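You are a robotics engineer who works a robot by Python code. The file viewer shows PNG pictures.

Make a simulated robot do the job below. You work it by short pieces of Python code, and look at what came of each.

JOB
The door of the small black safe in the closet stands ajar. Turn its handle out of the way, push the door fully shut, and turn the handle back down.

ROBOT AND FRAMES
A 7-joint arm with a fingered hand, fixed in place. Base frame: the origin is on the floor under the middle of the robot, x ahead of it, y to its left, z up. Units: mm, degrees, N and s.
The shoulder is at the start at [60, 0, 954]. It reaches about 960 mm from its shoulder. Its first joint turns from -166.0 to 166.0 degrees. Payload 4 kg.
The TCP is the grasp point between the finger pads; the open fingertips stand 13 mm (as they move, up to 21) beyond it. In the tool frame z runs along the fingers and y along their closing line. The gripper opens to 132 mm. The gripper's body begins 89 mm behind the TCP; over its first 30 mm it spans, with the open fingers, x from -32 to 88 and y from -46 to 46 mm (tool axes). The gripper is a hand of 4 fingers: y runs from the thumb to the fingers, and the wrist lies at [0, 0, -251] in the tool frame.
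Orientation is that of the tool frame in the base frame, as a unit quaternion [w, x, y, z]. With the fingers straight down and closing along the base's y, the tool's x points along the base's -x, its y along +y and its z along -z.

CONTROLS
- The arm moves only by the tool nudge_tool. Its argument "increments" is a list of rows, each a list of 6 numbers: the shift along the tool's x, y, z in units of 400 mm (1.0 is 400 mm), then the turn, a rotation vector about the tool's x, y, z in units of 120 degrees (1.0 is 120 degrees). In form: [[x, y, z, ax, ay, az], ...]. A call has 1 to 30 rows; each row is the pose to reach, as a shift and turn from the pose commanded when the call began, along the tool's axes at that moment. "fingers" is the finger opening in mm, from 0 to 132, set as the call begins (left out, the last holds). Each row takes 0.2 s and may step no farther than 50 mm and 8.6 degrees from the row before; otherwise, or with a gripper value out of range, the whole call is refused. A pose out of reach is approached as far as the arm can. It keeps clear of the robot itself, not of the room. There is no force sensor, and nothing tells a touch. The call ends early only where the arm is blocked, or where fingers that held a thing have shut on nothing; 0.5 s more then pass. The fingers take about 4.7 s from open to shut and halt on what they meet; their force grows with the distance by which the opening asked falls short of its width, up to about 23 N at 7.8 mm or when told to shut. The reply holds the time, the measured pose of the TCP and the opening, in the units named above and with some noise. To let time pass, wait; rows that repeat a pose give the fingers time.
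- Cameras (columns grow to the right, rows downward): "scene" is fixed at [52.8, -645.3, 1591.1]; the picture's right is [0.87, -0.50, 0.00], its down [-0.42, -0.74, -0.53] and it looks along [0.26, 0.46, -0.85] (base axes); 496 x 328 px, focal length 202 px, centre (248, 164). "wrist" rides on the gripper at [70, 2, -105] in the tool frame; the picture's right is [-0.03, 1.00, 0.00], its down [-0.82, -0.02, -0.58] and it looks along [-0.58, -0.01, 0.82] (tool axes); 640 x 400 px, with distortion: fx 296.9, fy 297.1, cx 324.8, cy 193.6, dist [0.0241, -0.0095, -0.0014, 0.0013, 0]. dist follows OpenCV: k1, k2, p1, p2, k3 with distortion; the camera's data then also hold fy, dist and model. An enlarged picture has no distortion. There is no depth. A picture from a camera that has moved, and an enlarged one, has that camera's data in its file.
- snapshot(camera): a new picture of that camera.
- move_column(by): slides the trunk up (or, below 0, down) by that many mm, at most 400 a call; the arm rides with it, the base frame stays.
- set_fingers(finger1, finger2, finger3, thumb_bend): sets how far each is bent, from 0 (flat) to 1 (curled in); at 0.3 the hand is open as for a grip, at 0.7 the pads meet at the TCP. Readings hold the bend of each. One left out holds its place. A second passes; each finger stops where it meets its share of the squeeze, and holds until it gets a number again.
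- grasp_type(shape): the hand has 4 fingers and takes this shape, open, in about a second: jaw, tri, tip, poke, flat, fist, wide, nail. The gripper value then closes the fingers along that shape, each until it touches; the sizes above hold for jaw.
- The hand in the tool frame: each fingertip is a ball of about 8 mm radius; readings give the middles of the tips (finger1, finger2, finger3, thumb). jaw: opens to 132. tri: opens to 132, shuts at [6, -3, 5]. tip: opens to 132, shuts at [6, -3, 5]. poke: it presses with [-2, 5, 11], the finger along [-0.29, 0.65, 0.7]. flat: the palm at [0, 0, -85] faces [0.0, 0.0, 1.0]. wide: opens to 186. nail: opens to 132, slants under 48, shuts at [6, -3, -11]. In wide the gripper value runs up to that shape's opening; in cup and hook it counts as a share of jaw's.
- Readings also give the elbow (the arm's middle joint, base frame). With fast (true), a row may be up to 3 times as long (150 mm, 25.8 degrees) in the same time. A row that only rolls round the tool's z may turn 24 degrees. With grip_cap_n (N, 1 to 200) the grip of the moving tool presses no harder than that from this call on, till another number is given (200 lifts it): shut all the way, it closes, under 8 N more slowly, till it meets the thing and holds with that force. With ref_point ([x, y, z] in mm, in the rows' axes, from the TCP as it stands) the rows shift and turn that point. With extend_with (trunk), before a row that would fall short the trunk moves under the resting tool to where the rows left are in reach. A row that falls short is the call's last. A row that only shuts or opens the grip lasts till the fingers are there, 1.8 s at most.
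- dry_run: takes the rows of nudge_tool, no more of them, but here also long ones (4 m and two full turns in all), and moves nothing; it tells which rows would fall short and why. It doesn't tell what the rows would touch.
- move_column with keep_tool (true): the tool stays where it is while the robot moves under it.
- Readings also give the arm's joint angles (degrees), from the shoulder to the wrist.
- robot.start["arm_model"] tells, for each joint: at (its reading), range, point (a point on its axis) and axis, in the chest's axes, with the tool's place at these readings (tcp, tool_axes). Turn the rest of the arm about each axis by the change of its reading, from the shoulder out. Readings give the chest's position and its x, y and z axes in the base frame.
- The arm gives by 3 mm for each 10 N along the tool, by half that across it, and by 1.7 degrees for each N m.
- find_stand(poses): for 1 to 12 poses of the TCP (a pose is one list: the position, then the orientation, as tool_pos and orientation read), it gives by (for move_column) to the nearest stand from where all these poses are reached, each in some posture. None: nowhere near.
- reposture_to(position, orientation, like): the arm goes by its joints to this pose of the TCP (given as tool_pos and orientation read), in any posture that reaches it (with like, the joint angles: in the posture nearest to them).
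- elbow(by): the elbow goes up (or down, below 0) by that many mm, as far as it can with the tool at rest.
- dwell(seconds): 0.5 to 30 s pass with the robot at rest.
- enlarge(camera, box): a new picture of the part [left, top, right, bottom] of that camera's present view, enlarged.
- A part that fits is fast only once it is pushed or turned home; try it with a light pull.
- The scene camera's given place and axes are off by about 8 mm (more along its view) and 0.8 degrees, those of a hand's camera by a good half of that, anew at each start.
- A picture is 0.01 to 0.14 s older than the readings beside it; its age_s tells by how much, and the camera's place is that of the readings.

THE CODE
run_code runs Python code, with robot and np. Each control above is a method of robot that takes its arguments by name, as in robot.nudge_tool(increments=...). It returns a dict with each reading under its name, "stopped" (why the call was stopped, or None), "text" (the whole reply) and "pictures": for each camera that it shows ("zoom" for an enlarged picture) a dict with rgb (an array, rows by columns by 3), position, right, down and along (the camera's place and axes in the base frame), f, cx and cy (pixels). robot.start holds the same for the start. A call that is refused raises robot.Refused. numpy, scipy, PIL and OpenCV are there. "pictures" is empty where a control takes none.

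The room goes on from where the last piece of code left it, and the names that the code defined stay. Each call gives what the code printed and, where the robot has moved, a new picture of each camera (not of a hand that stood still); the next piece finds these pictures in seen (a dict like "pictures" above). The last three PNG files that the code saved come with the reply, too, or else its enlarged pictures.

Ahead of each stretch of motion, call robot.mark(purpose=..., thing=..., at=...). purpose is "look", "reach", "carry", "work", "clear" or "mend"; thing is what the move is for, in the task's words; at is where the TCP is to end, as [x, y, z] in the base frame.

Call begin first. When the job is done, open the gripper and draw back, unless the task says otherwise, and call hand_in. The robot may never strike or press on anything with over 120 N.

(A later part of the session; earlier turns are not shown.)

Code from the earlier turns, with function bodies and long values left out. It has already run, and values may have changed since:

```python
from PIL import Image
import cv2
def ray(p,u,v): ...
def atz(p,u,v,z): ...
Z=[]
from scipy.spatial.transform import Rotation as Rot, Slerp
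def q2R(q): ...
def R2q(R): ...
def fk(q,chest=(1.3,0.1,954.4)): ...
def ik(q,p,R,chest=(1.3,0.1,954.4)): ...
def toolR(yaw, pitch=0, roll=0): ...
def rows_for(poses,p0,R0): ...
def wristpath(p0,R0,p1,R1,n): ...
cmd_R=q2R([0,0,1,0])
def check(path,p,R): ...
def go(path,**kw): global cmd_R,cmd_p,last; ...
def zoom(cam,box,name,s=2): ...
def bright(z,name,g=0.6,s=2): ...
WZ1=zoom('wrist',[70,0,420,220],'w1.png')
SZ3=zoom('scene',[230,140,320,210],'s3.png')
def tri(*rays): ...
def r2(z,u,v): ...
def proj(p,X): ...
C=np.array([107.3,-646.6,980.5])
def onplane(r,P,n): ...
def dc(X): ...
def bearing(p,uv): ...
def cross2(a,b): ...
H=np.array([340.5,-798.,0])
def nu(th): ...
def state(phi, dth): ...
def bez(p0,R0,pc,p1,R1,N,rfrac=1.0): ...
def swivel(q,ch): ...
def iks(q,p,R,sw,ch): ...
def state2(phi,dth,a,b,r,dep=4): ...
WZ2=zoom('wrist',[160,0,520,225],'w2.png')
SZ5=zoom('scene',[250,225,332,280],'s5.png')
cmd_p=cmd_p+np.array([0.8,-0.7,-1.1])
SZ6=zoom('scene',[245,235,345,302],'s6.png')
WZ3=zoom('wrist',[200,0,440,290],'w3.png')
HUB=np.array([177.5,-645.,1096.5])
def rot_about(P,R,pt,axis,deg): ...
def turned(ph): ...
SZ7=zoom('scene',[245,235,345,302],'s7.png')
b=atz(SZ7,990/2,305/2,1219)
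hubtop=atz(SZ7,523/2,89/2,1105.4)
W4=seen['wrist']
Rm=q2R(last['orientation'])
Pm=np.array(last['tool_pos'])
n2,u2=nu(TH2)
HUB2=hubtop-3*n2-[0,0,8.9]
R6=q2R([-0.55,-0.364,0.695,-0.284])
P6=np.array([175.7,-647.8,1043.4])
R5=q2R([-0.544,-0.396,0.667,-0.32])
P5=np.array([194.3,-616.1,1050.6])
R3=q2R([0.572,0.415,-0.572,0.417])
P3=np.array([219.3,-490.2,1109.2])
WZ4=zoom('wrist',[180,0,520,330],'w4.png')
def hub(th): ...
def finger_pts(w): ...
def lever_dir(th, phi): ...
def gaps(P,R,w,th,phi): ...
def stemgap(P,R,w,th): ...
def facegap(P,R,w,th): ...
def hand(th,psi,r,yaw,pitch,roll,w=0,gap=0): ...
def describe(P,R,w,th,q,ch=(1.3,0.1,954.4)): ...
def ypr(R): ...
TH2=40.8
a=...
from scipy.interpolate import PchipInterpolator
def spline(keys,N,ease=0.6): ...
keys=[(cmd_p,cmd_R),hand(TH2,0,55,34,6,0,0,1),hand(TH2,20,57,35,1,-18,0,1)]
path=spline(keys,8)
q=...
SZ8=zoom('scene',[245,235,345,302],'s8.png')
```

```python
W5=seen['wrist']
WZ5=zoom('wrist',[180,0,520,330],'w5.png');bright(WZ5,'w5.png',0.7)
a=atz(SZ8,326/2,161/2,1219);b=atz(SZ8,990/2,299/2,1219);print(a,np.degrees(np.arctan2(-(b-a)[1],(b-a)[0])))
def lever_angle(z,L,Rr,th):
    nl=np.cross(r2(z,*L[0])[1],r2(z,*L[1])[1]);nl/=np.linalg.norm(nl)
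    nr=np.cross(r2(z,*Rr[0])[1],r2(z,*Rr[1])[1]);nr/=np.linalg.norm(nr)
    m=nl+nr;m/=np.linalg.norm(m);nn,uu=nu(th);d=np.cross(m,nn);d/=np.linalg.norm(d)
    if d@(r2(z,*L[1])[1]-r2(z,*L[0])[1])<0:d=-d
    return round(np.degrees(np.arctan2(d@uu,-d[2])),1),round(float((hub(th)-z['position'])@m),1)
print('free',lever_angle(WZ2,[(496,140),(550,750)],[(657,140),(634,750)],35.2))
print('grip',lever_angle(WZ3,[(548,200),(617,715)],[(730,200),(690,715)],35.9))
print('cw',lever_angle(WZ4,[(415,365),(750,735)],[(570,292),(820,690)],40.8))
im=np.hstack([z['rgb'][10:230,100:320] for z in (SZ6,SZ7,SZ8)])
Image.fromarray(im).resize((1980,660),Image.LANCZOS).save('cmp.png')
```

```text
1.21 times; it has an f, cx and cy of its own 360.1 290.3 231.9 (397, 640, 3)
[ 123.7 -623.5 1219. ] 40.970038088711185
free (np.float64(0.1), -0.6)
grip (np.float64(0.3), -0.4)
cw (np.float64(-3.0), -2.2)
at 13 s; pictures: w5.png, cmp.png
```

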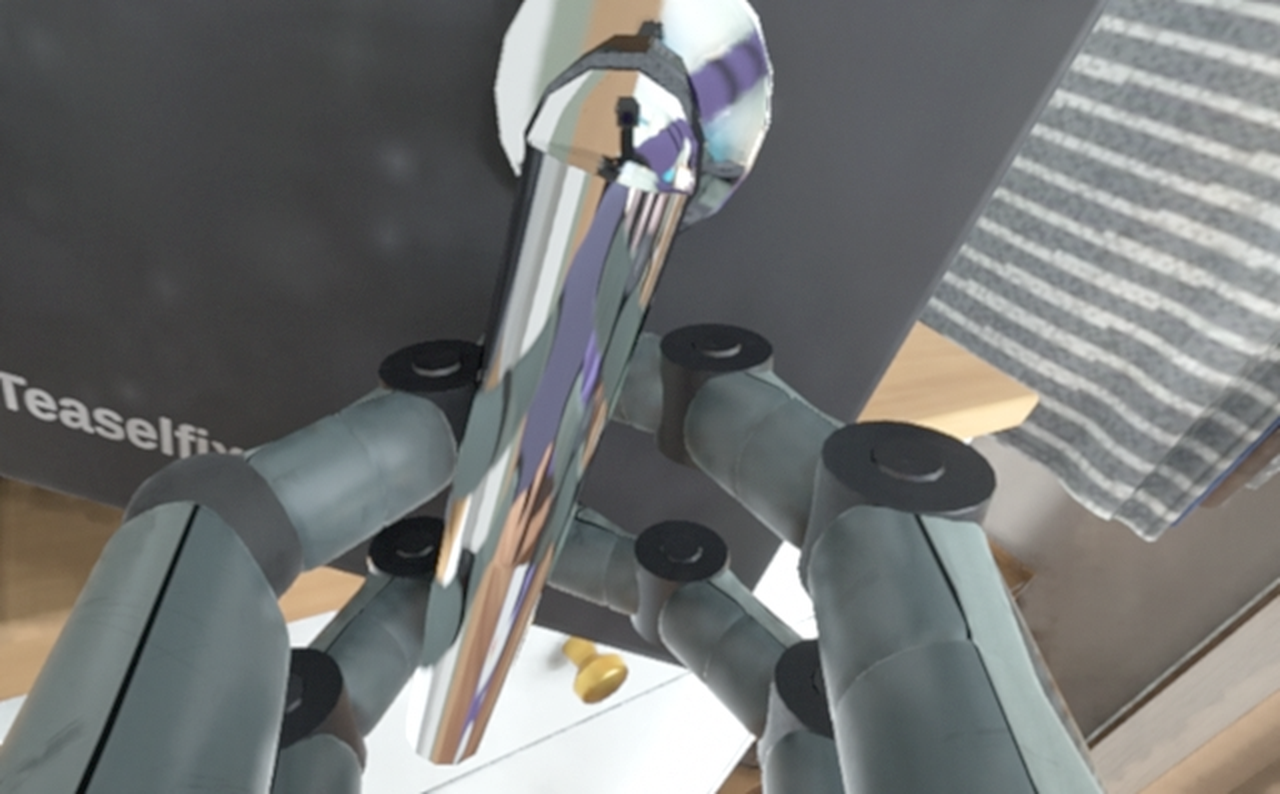

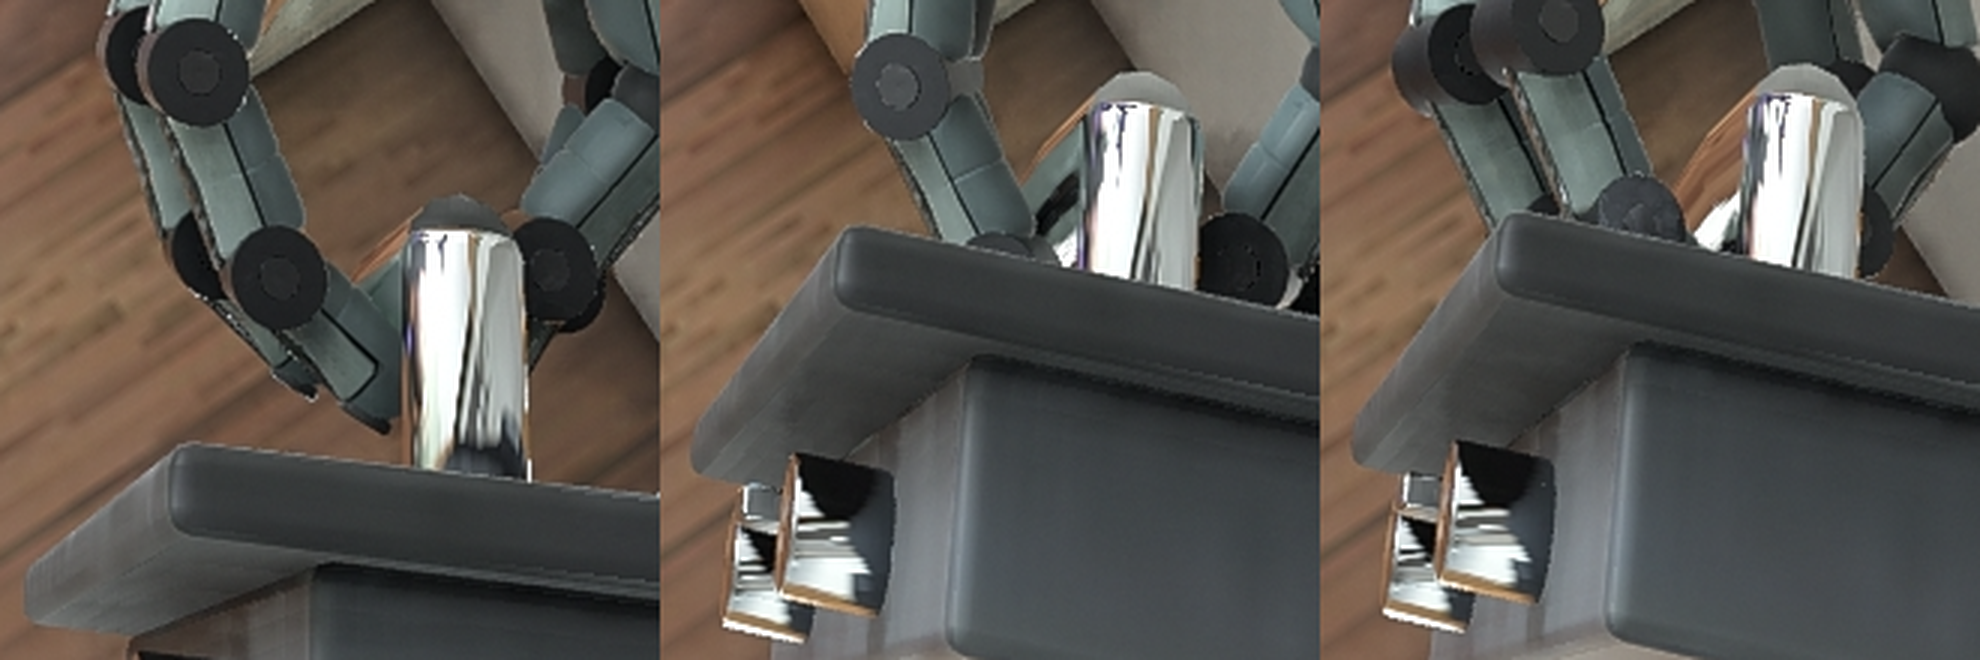

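```python
print('ccw',lever_angle(WZ5,[(523,160),(406,735)],[(688,205),(482,740)],41))
Z2b=zoom('scene',[410,260,496,328],'tmp.png')
g0=cv2.cvtColor(Z[2]['rgb'],cv2.COLOR_RGB2GRAY)[:,290:].astype(np.float32);g1=cv2.cvtColor(Z2b['rgb'],cv2.COLOR_RGB2GRAY)[:,290:].astype(np.float32)
print('safe shift px',cv2.findTransformECC(g0,g1,np.eye(2,3,dtype=np.float32),cv2.MOTION_TRANSLATION))
def rect(z,O,ex,ey,w,h,s):
    X=O+np.arange(w)[None,:,None]/s*ex+np.arange(h)[:,None,None]/s*ey-z['position']
    zz=X@z['along'];mx=z['cx']+z['f']*(X@z['right'])/zz;my=z['cy']+z['f']*(X@z['down'])/zz
    return cv2.remap(z['rgb'],mx.astype(np.float32),my.astype(np.float32),cv2.INTER_CUBIC)
ims=[]
for z,th in [(Z[0],35.2),(SZ6,36.0),(SZ7,40.7),(SZ8,41.0)]:
    nn,uu=nu(th);O=hub(th)-70*uu-45*nn;O[2]=1155;ims.append(rect(z,O,uu,-nn,900,200,15)[:,:] if False else rect(z,O-12*nn,uu,-nn*2,900,200,15))
Image.fromarray((255*(np.vstack(ims)/255.)**.7).astype(np.uint8)).save('bolts.png')
ims=[]
for z,th in [(WZ3,35.9),(WZ4,40.7),(WZ5,41.0)]:
    nn,uu=nu(th);O=hub(th)+40*uu+[0,0,20];im=rect(z,O,-uu,np.array([0,0,-1.]),480,840,6).copy()
    im=(255*(im/255.)**.6).astype(np.uint8)
    for x in (192,288):im[::4,x]=(255,0,0)
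    ims.append(im)
Image.fromarray(np.hstack(ims)).save('lev.png')
```

```text
ccw (np.float64(0.2), -0.1)
4.82 times; it has an f, cx and cy of its own 974.1 -700.2 -463.1 (328, 496, 3)
safe shift px (0.9956915751636015, array([[1. , 0. , 0.1],
       [0. , 1. , 0.1]], dtype=float32))
at 13 s; pictures: tmp.png, bolts.png, lev.png
```

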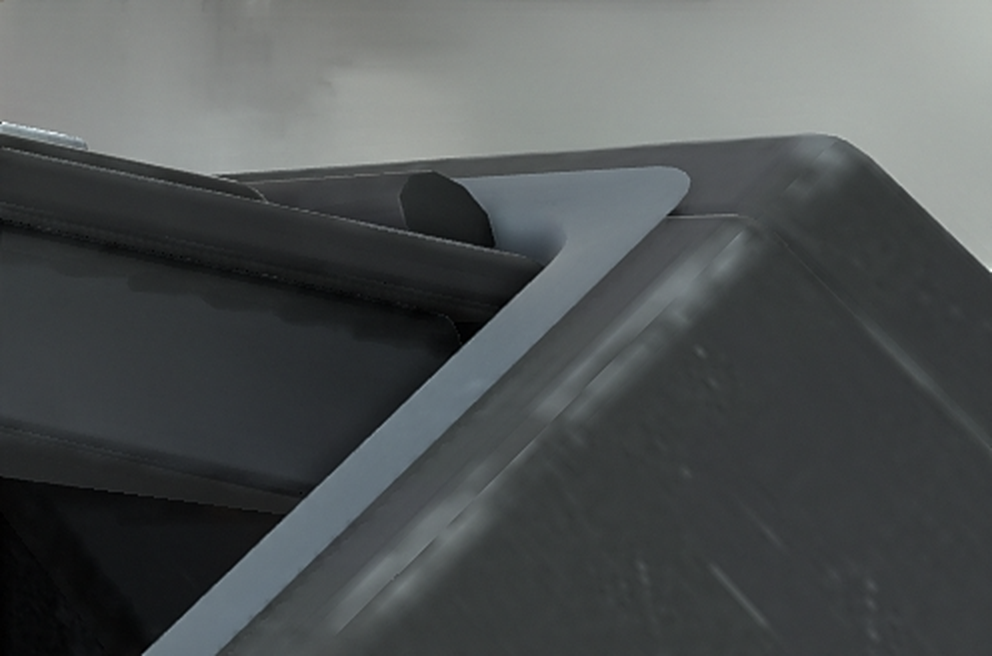

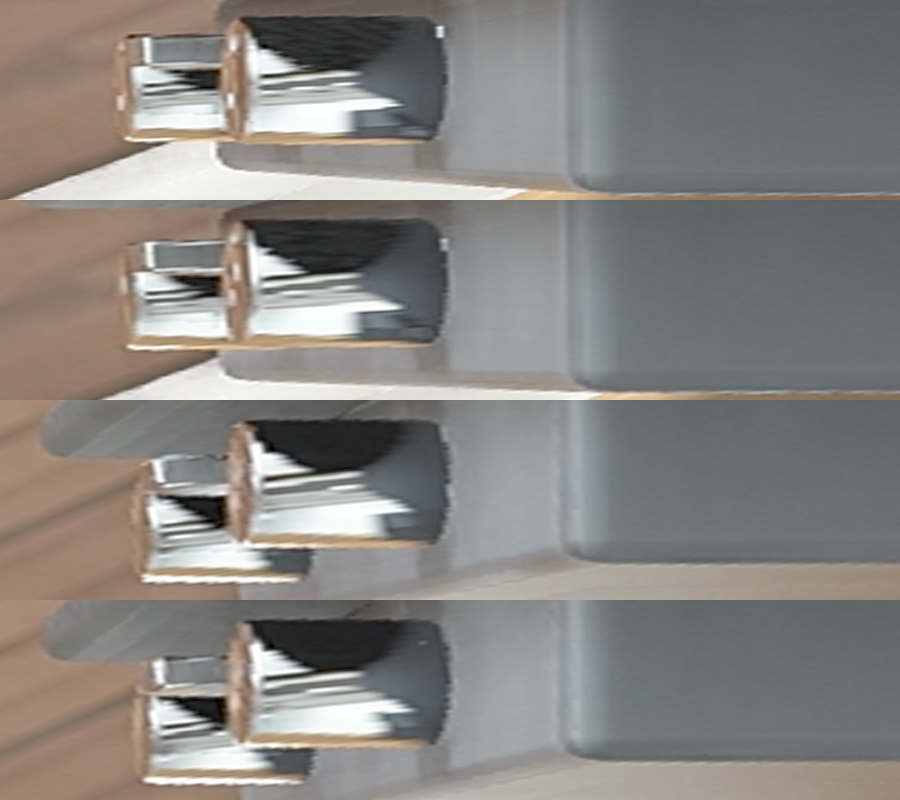

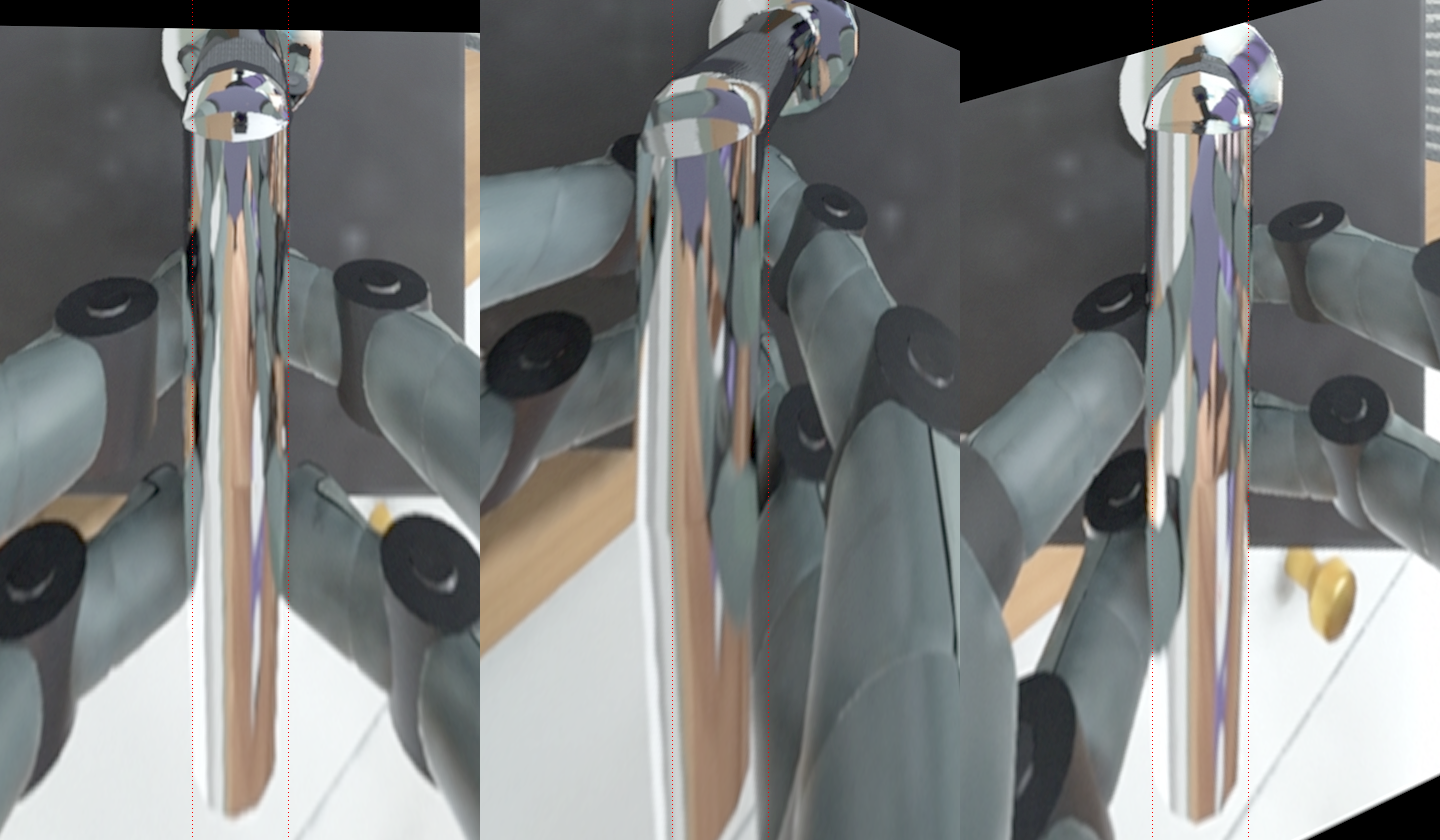

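```python
P7,R7=Pm.copy(),Rm.copy()
P8,R8=np.array(last['tool_pos']),q2R(last['orientation'])
print('cw',gaps(P7,R7,17.6,40.7,0),facegap(P7,R7,-4,40.7))
print('ccw',gaps(P8,R8,5.8,41.05,0),facegap(P8,R8,-4,41.05))
print('grip',gaps(P6,R6,9.5,36,0),gaps(P6,R6,-1.4,36,0))
nn,uu=nu(35.2)
for uv in [(622,415),(552,5)]:print('keypad housing edge',(onplane(r2(WZ1,*uv),C,nn)-HUB)@uu)
def hand2(th,phi,r,off,a,b,w,gap,lead=0):
    # phi: lever turn toward the hinge; off: TCP ahead (clockwise) of the lever's axis
    nn,uu=nu(th);R=toolR(th+b,a,0);P=hub(th)+[0,0,-r]+off*uu
    R=Rot.from_rotvec(-nn*np.radians(lead)).as_matrix()@R
    P=P+nn*(gap-facegap(P,R,w,th).min())
    return rot_about(P,R,hub(th),-nn,phi)
for off in (8,12,16,20):
    P,R=hand2(32,0,68,off,13,4,22,2);print(off,gaps(P,R,22,32,0),facegap(P,R,22,32),(P-251*R[:,2]))
```

```text
cw (array([10.7, -5.4, 26.8, 18.3]), array([38.3, 70.5, 53.6, 13.1])) [-0.3  8.7  9.7  0.7]
ccw (array([12.6, 20.5, -3.6,  5.8]), array([27. , 62.8, 74.8, 39.2])) [2.7 2.3 3.5 3.9]
grip (array([ 3. , -1.7, -2.5,  2.6]), array([35.9, 71.6, 71.7, 36.1])) (array([-1. , -6.3, -7. , -1.4]), array([35.3, 71.6, 71.7, 35.4]))
keypad housing edge 108.36130665169651
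keypad housing edge 105.44043073354348
8 (array([ 7.6,  3. , 18.5, 23.1]), array([48. , 84.4, 86.6, 49.9])) [ 4.7 12.7 10.1  2. ] [ 308.7 -478.3 1085. ]
12 (array([ 4. , -0.4, 21.7, 26.3]), array([46.9, 84.1, 86.6, 50.5])) [ 4.7 12.7 10.1  2. ] [ 312.1 -480.4 1085. ]
16 (array([ 0.3, -3.8, 25. , 29.4]), array([46.4, 83.7, 86.6, 51.2])) [ 4.7 12.7 10.1  2. ] [ 315.5 -482.6 1085. ]
20 (array([-3.5, -7.3, 28.4, 32.5]), array([46.4, 83.1, 86.6, 51.5])) [ 4.7 12.7 10.1  2. ] [ 318.9 -484.7 1085. ]
at 13 s; pictures: none, as the robot has not moved
```

```python
keys=[(cmd_p,cmd_R),hand2(39.5,0,59,0,5,-5,10,0,-10),hand2(33,0,68,8,12,3,22,0),hand2(32,7,68,13,13,4,22,1)]
path=spline(keys,10,0.8);print(check(path,cmd_p,cmd_R))
q=last['joint angles']
for P,R in path:
    q=ik(q,P,R);print(P,P-251*R[:,2],q)
assert max((P-251*R[:,2])[0] for P,R in path)<325
robot.mark(purpose='mend',thing="safe's handle",at=[float(v) for v in path[-1][0]])
r=go(path,fingers=22)
SZ9=zoom('scene',[245,235,345,302],'s9.png')
WZ6=zoom('wrist',[180,0,520,330],'w6.png');bright(WZ6,'w6.png',0.7)
```

```text
(np.float64(9.254274048816693), np.float64(3.9455084589072302))
[ 163.9 -638.7 1042.3] [ 308.  -433.3 1049.3] [  52.    33.   -11.2  100.2 -103.4   65.8 -150.4]
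[ 168.  -642.4 1041.1] [ 312.2 -437.3 1053.1] [  52.3   33.3  -10.7   98.7 -102.    65.1 -150.2]
[ 171.9 -647.6 1039.3] [ 316.4 -443.2 1058.2] [  52.8   33.7  -10.    96.8 -100.1   64.1 -149.8]
[ 173.2 -654.  1037. ] [ 318.2 -450.9 1063.9] [  53.7   34.2   -9.3   94.7  -98.    62.8 -149.2]
[ 170.8 -661.7 1033.4] [ 316.  -460.4 1070.1] [  55.    34.6   -8.6   92.6  -95.6   61.1 -148.8]
[ 167.2 -669.5 1029.8] [ 312.1 -469.8 1076. ] [  56.4   35.    -8.    90.6  -93.4   59.4 -148.2]
[ 165.7 -675.7 1028.5] [ 310.  -477.1 1081. ] [  57.4   35.3   -7.4   89.   -91.7   58.2 -147.1]
[ 168.7 -680.  1028.9] [ 310.7 -480.7 1084.9] [  57.8   35.5   -7.    87.8  -90.9   57.4 -145.5]
[ 173.  -682.7 1029.9] [ 312.3 -482.  1087.5] [  57.9   35.6   -6.7   87.2  -90.6   56.8 -143.8]
[ 175.7 -684.  1030.6] [ 313.5 -482.4 1088.7] [  58.    35.6   -6.6   86.8  -90.6   56.5 -142.9]
clock: 15.1
tool_pos: [174.8, -682.8, 1031.3]
orientation: [-0.53, -0.321, 0.716, -0.321]
gripper_width: 22.7
shape: jaw
bend: [0.63, 0.61, 0.63, 0.63]
fingertips: [[17.8, 19.0, 5.4], [-18.4, 22.7, 5.8], [-18.2, -18.4, 5.1], [18.3, -17.6, 4.7]]
joint angles: [58.5, 35.5, -5.8, 86.6, -90.6, 57.1, -143.4]
elbow: [183.6, -212.2, 1229.2]
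joints allow a turn about the tool's z of: [310.0, -20.0]
trunk travel left (down, up): [-399.0, 191.0]
chest position: [0.2, -0.3, 952.5]
chest axes: [[1.0, 0.0001, 0.0001], [-0.0001, 1.0, -0.0002], [-0.0001, 0.0002, 1.0]]
stopped None
err [-0.9  1.2  0.7] [-0.3  0.  -0.1]
4.90 times; it has an f, cx and cy of its own 988.6 17.9 -347.6 (328, 496, 3)
1.21 times; it has an f, cx and cy of its own 360.1 290.3 231.9 (397, 640, 3)
at 15 s; pictures: scene, wrist, s9.png, w6.png
```

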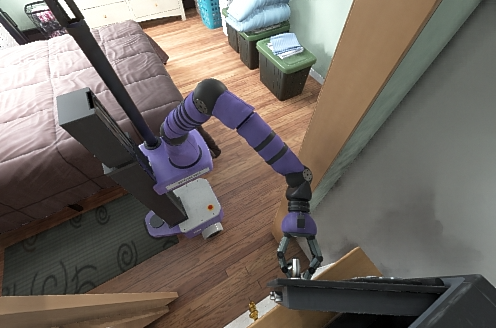

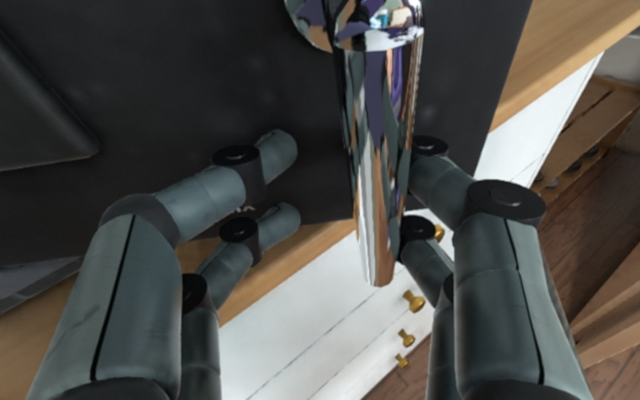

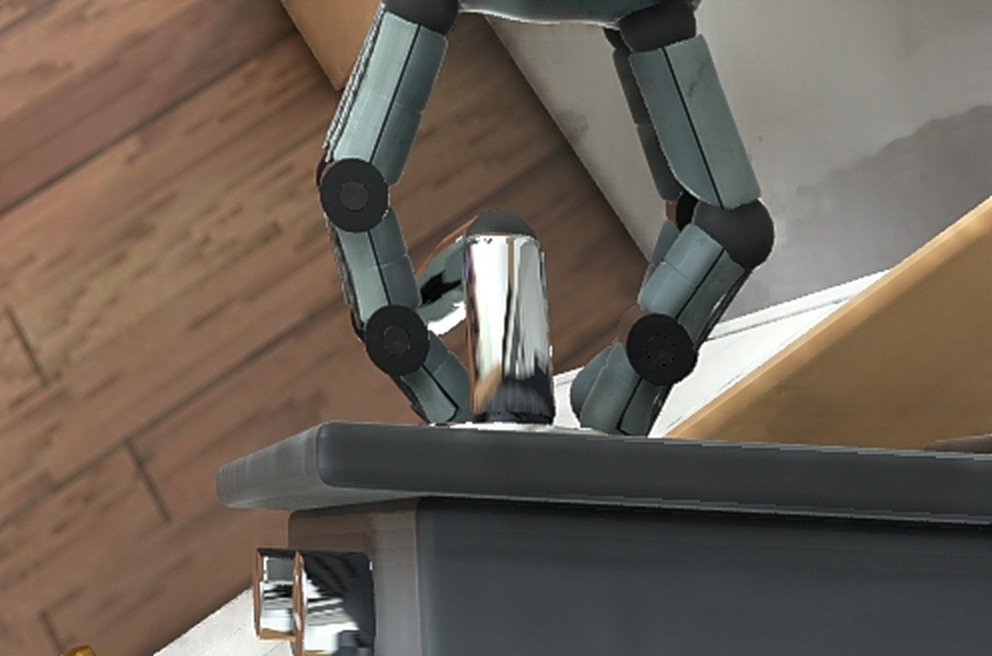

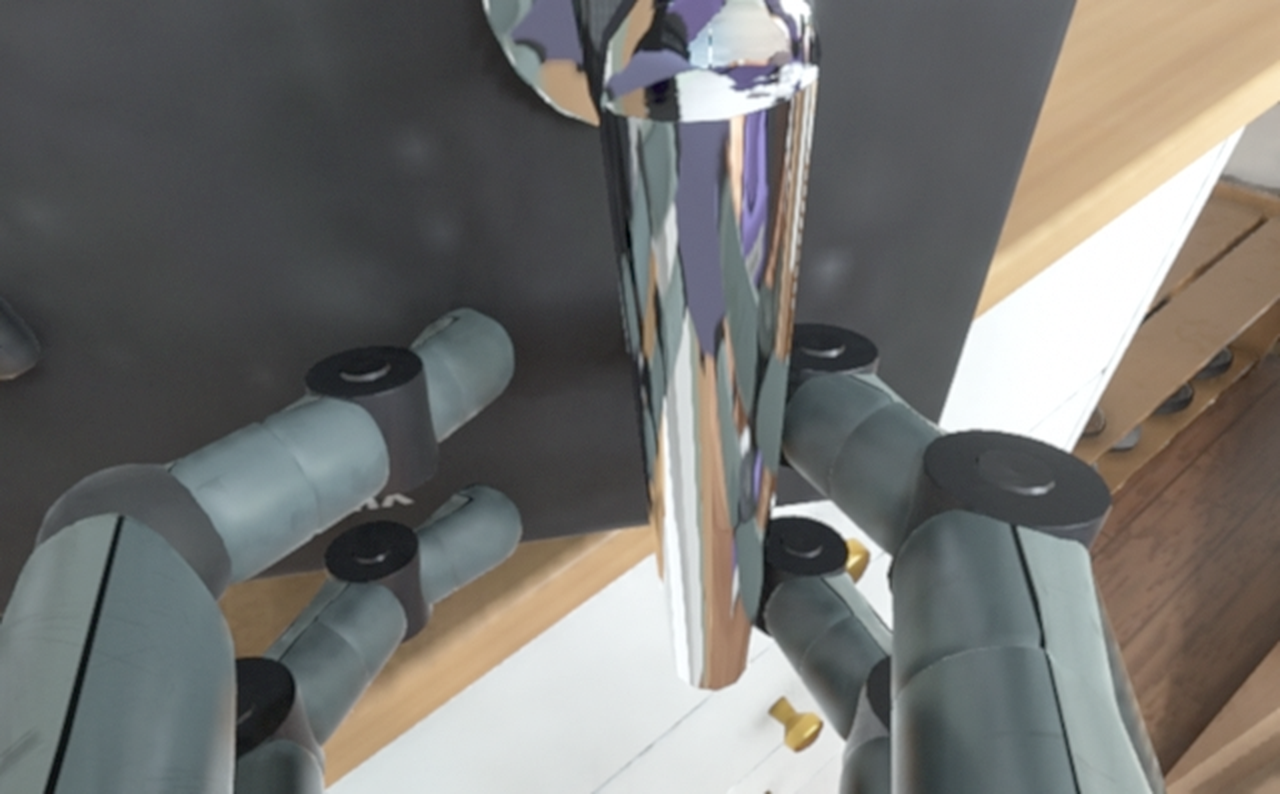

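```python
a=atz(SZ9,325/2,421/2,1219);b=atz(SZ9,990/2,453/2,1219);print(a,np.degrees(np.arctan2(-(b-a)[1],(b-a)[0])))
print(lever_angle(WZ6,[(600,130),(672,660)],[(818,100),(752,655)],32))
P9,R9=np.array(last['tool_pos']),q2R(last['orientation'])
for p in (0,-2,-4):print(gaps(P9,R9,29.4,32,p),gaps(P9,R9,22,32,p)[0])
print(facegap(P9,R9,22,32))
```

```text
[ 101.2 -656.2 1219. ] 32.30962137994884
(np.float64(0.2), -0.4)
(array([ 1.3, -6.4, 33.7, 34. ]), array([47.9, 83.9, 80.9, 45.7])) [-1.1 -8.8 30.3 31. ]
(array([ 2.9, -3.8, 31.2, 32.7]), array([47.3, 83.8, 82.4, 46.7])) [ 0.5 -6.3 27.9 29.7]
(array([ 4.5, -1.3, 28.7, 31.3]), array([47.1, 83.6, 83.8, 48.1])) [ 2.  -3.8 25.4 28.4]
[ 4.3 12.4  9.6  1.5]
at 15 s; pictures: none, as the robot has not moved
```

```python
path=[hand2(32,p,68,13,13,4,22,1.5) for p in (9,12,14)]
robot.mark(purpose='work',thing="safe's handle",at=[float(v) for v in path[-1][0]])
r=go(path)
SZ10=zoom('scene',[245,240,345,307],'s10.png')
WZ7=zoom('wrist',[180,0,520,330],'w7.png');bright(WZ7,'w7.png',0.7)
```

```text
clock: 16.2
tool_pos: [177.3, -686.9, 1034.2]
orientation: [-0.505, -0.288, 0.729, -0.36]
gripper_width: 22.5
shape: jaw
bend: [0.68, 0.58, 0.69, 0.65]
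fingertips: [[17.9, 13.3, 3.0], [-17.8, 27.3, 5.6], [-18.7, -11.4, 3.1], [18.3, -13.8, 4.0]]
joint angles: [58.6, 35.0, -6.0, 86.9, -91.6, 55.4, -136.6]
elbow: [180.1, -210.6, 1234.4]
joints allow a turn about the tool's z of: [310.0, -30.0]
trunk travel left (down, up): [-399.0, 191.0]
chest position: [-0.5, 0.5, 953.1]
chest axes: [[1.0, 0.0001, 0.0007], [-0.0001, 1.0, -0.0006], [-0.0007, 0.0006, 1.0]]
stopped None
err [-5.3  0.9  0.5] [-0.2  0.3 -0.4]
4.90 times; it has an f, cx and cy of its own 988.6 17.9 -372.1 (328, 496, 3)
1.21 times; it has an f, cx and cy of its own 360.1 290.3 231.9 (397, 640, 3)
at 16 s; pictures: scene, wrist, s10.png, w7.png
```

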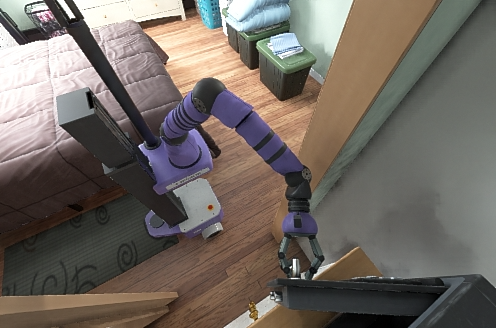

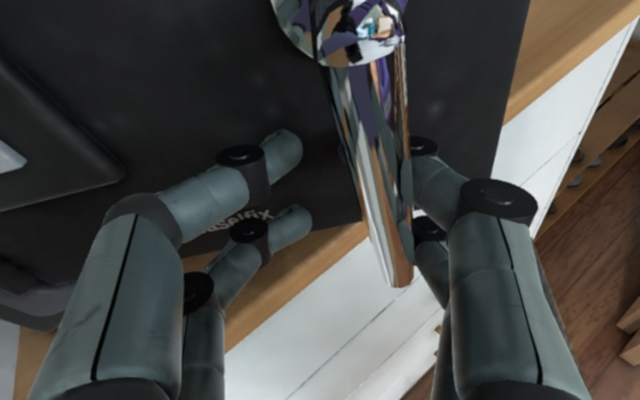

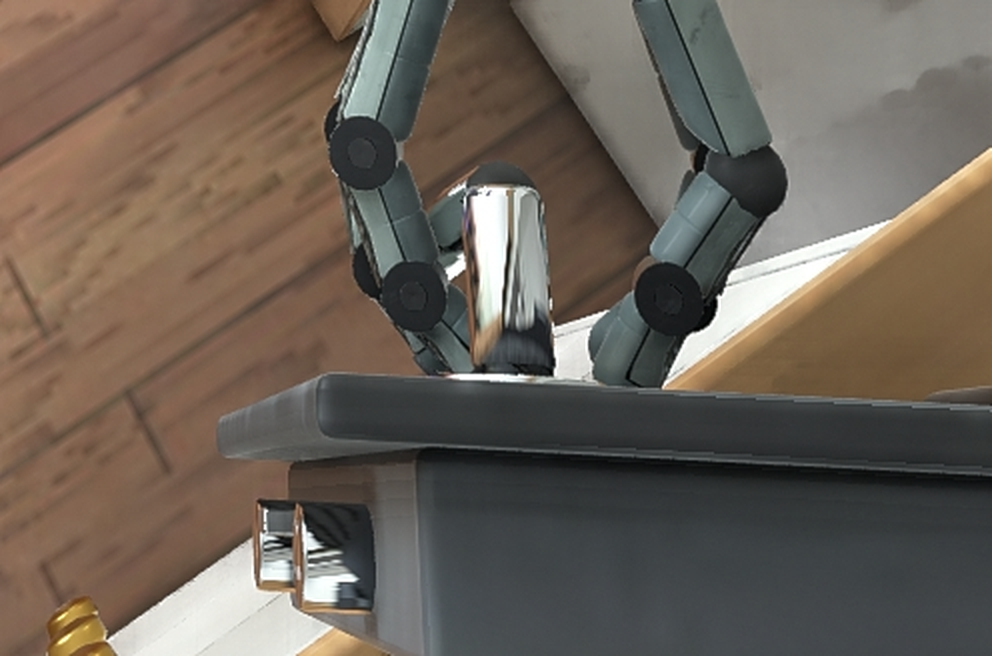

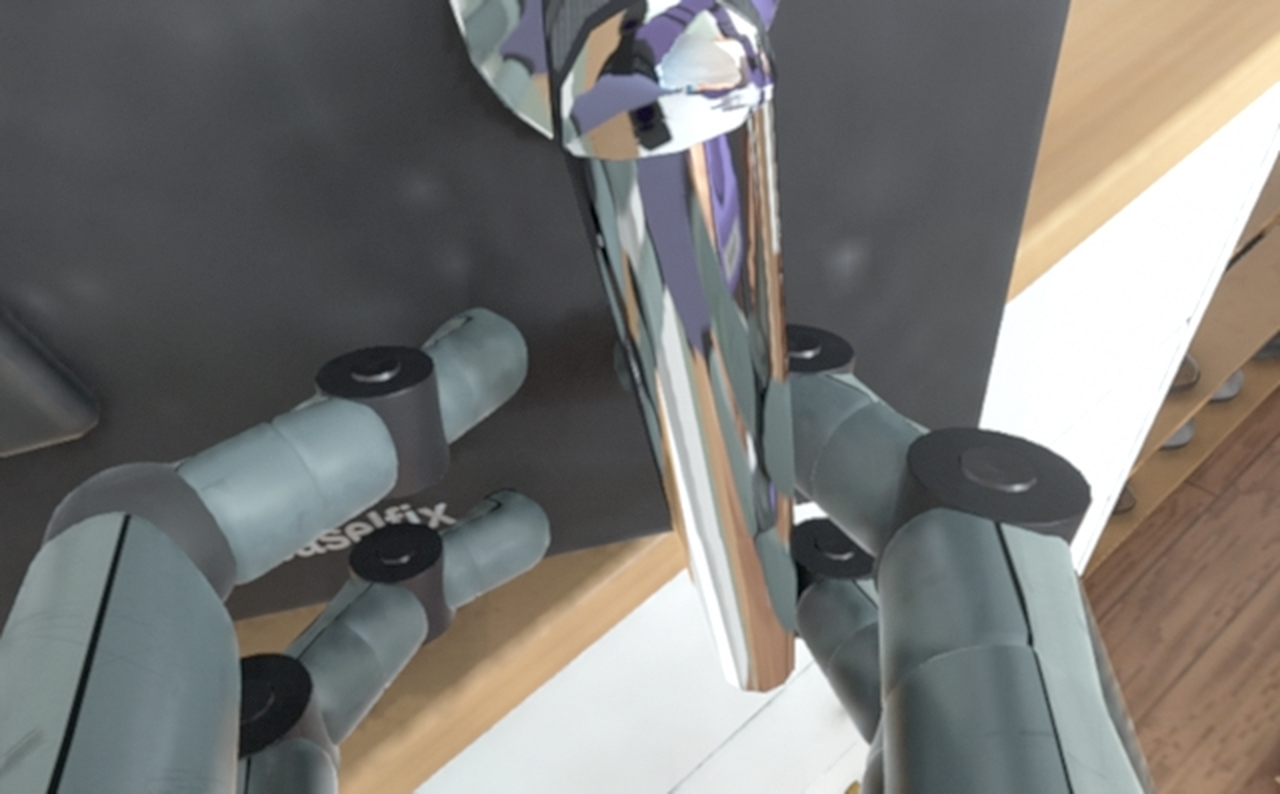

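```python
print(lever_angle(WZ7,[(566,160),(722,660)],[(773,105),(795,660)],32.3))
ims=[]
for z,th in [(SZ8,41.0),(SZ9,32.3),(SZ10,32.3)]:
    nn,uu=nu(th);O=hub(th)-30*uu+15*nn;O[2]=1100;ims.append(rect(z,O,uu,-nn,600,600,12))
Image.fromarray(np.hstack(ims)).save('stem.png')
ims=[]
for z,th in [(SZ8,41.0),(SZ9,32.3),(SZ10,32.3)]:
    nn,uu=nu(th);O=hub(th)-70*uu-45*nn;O[2]=1155;ims.append(rect(z,O-8*nn,uu,-nn*2,900,200,15))
Image.fromarray((255*(np.vstack(ims)/255.)**.7).astype(np.uint8)).save('bolts.png')
g=[cv2.cvtColor(i,cv2.COLOR_RGB2GRAY).astype(np.float32) for i in ims]
for sl in [(slice(60,190),slice(200,300)),(slice(60,190),slice(520,640))]:
    try:print(cv2.findTransformECC(g[1][sl],g[2][sl],np.eye(2,3,dtype=np.float32),cv2.MOTION_TRANSLATION))
    except Exception as e:print(e)
ims=[]
for z,th in [(WZ5,41.0),(WZ6,32.3),(WZ7,32.3)]:
    nn,uu=nu(th);O=hub(th)+30*uu+[0,0,20];im=rect(z,O,-uu,np.array([0,0,-1.]),480,840,6).copy()
    im=(255*(im/255.)**.6).astype(np.uint8)
    for x in (132,228):im[::4,x]=(255,0,0)
    ims.append(im)
Image.fromarray(np.hstack(ims)).save('lev.png')
for q,P in [([51.7,33.4,-11.1,98.5,-102.9,66.2,-151.5],P8),(last['joint angles'],last['tool_pos']),([58.5,35.5,-5.8,86.6,-90.6,57.1,-143.4],P9),([55.8,30.3,-6.4,93.9,-95.6,56.3,-122.6],P7),([56.2,30.7,-5.6,93.0,-90.4,59.5,-149.1],P6)]:print(np.array(P)-fk(q)[0])
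```

```text
(np.float64(0.1), -1.0)
OpenCV(4.12.0) /io/opencv/modules/video/src/ecc.cpp:589: error: (-7:Iterations do not converge) The algorithm stopped before its convergence. The correlation is going to be minimized. Images may be uncorrelated or non-overlapped in function 'findTransformECC'

(0.6421791589731833, array([[ 1. ,  0. ,  0.1],
       [ 0. ,  1. , 36.9]], dtype=float32))
[ 1.4 -1.3 -2.4]
[-0.3  0.3 -2.4]
[ 0.1  1.  -1.8]
[-1.2  1.  -0.7]
[-1.8  0.4 -0.2]
at 16 s; pictures: stem.png, bolts.png, lev.png
```

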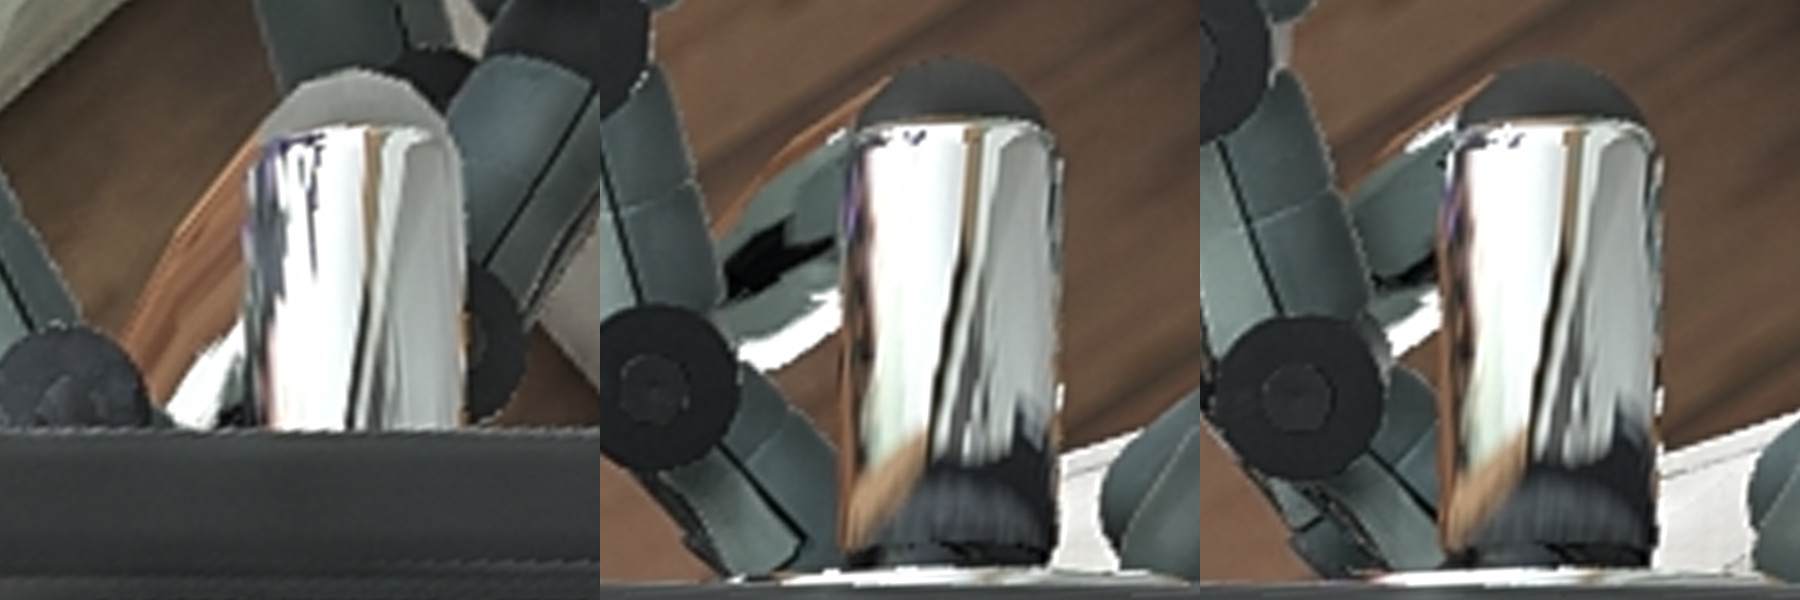

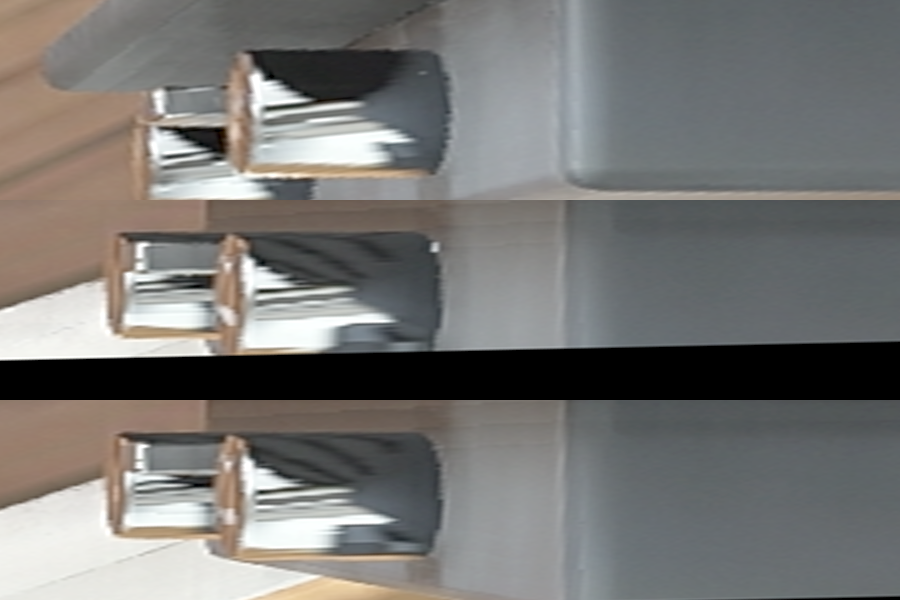

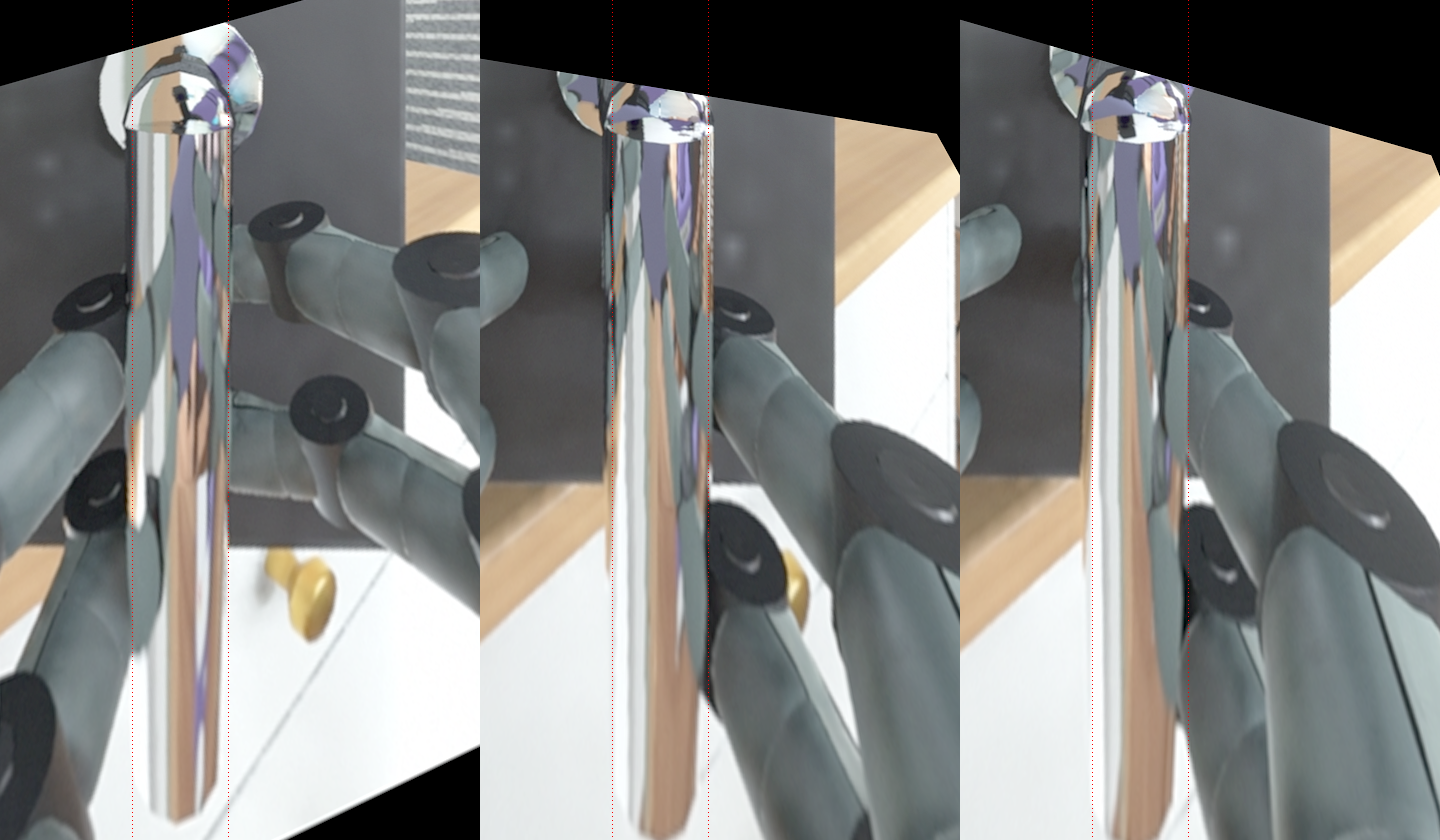

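```python
zz=[robot.enlarge(camera='scene',box=[245,235,345,302])['pictures']['zoom'] for i in range(3)]
A=SZ9['rgb'].astype(np.float32);B=np.mean([z['rgb'] for z in zz],0).astype(np.float32)
def shift(a,b,sl):
    a=a[sl].mean(2);best=[]
    for dx in np.arange(-1,1.01,.05):
      for dy in np.arange(-1.5,1.51,.1):
        bb=cv2.warpAffine(b.mean(2),np.float32([[1,0,-dx],[0,1,-dy]]),b.shape[1::-1],flags=cv2.INTER_CUBIC)[sl]
        best.append((np.corrcoef(a.ravel(),bb.ravel())[0,1],dx,dy))
    return ['%.3f'%v for v in max(best)]
for nm,sl in dict(lowbolt=(slice(278,316),slice(122,134)),upbolt=(slice(280,322),slice(143,155)),boltroot=(slice(280,322),slice(180,194)),plug=(slice(245,322),slice(200,218)),corner=(slice(205,246),slice(150,175)),lowcorner=(slice(225,258),slice(103,120)),stem=(slice(100,190),slice(236,280))).items():print(nm,shift(A,B,sl))
Image.fromarray(np.hstack([A[240:328,110:220],B[240:328,110:220]]).astype(np.uint8)).resize((1760,704),Image.NEAREST).save('c.png')
```

```text
lowbolt ['0.983', '0.000', '0.100']
upbolt ['0.984', '0.000', '0.100']
boltroot ['0.954', '0.100', '-0.500']
plug ['0.998', '0.000', '0.200']
corner ['0.992', '0.000', '0.200']
lowcorner ['0.972', '0.000', '0.100']
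stem ['0.991', '0.000', '0.000']
at 16 s; pictures: c.png
```

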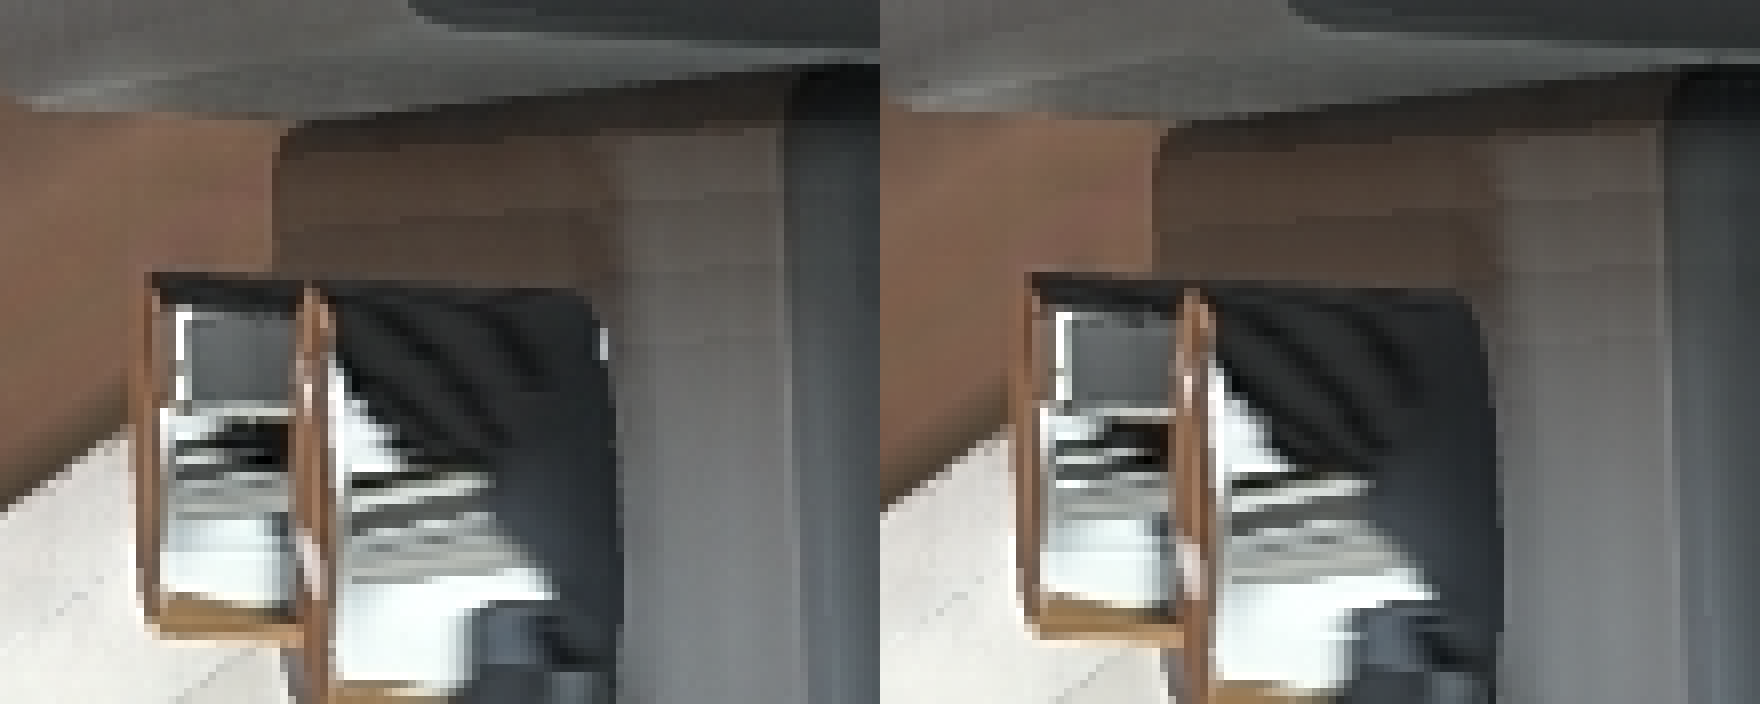

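```python
path=[hand2(32,p,68,o,13,4,22,2) for p,o in ((15,14),(16.5,16),(17.5,17.5))]
print([P-251*R[:,2] for P,R in path])
robot.mark(purpose='work',thing="safe's handle",at=[float(v) for v in path[-1][0]])
r=go(path)
SZ11=zoom('scene',[245,240,345,307],'s11.png')
WZ8=zoom('wrist',[180,0,520,330],'w8.png');bright(WZ8,'w8.png',0.7)
```

```text
[array([ 315.5, -482.5, 1093.4]), array([ 317.2, -483.6, 1094.8]), array([ 318.4, -484.3, 1095.9])]
clock: 17.3
tool_pos: [181.5, -688.6, 1039.5]
orientation: [-0.493, -0.274, 0.734, -0.378]
gripper_width: 22.2
shape: jaw
bend: [0.63, 0.56, 0.64, 0.64]
fingertips: [[18.9, 18.8, 4.8], [-17.5, 30.7, 6.5], [-18.5, -19.4, 4.9], [19.5, -16.6, 3.4]]
joint angles: [58.4, 35.1, -6.0, 86.5, -91.9, 54.9, -133.8]
elbow: [186.6, -210.1, 1233.3]
joints allow a turn about the tool's z of: [300.0, -30.0]
trunk travel left (down, up): [-399.0, 191.0]
chest position: [-0.8, 0.9, 953.0]
chest axes: [[1.0, 0.0001, 0.0011], [-0.0001, 1.0, -0.0011], [-0.0011, 0.0011, 1.0]]
stopped None
err [-8.2  3.   2.6] [-0.1  0.5 -0.9]
4.90 times; it has an f, cx and cy of its own 988.6 17.9 -372.1 (328, 496, 3)
1.21 times; it has an f, cx and cy of its own 360.1 290.3 231.9 (397, 640, 3)
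at 18 s; pictures: scene, wrist, s11.png, w8.png
```

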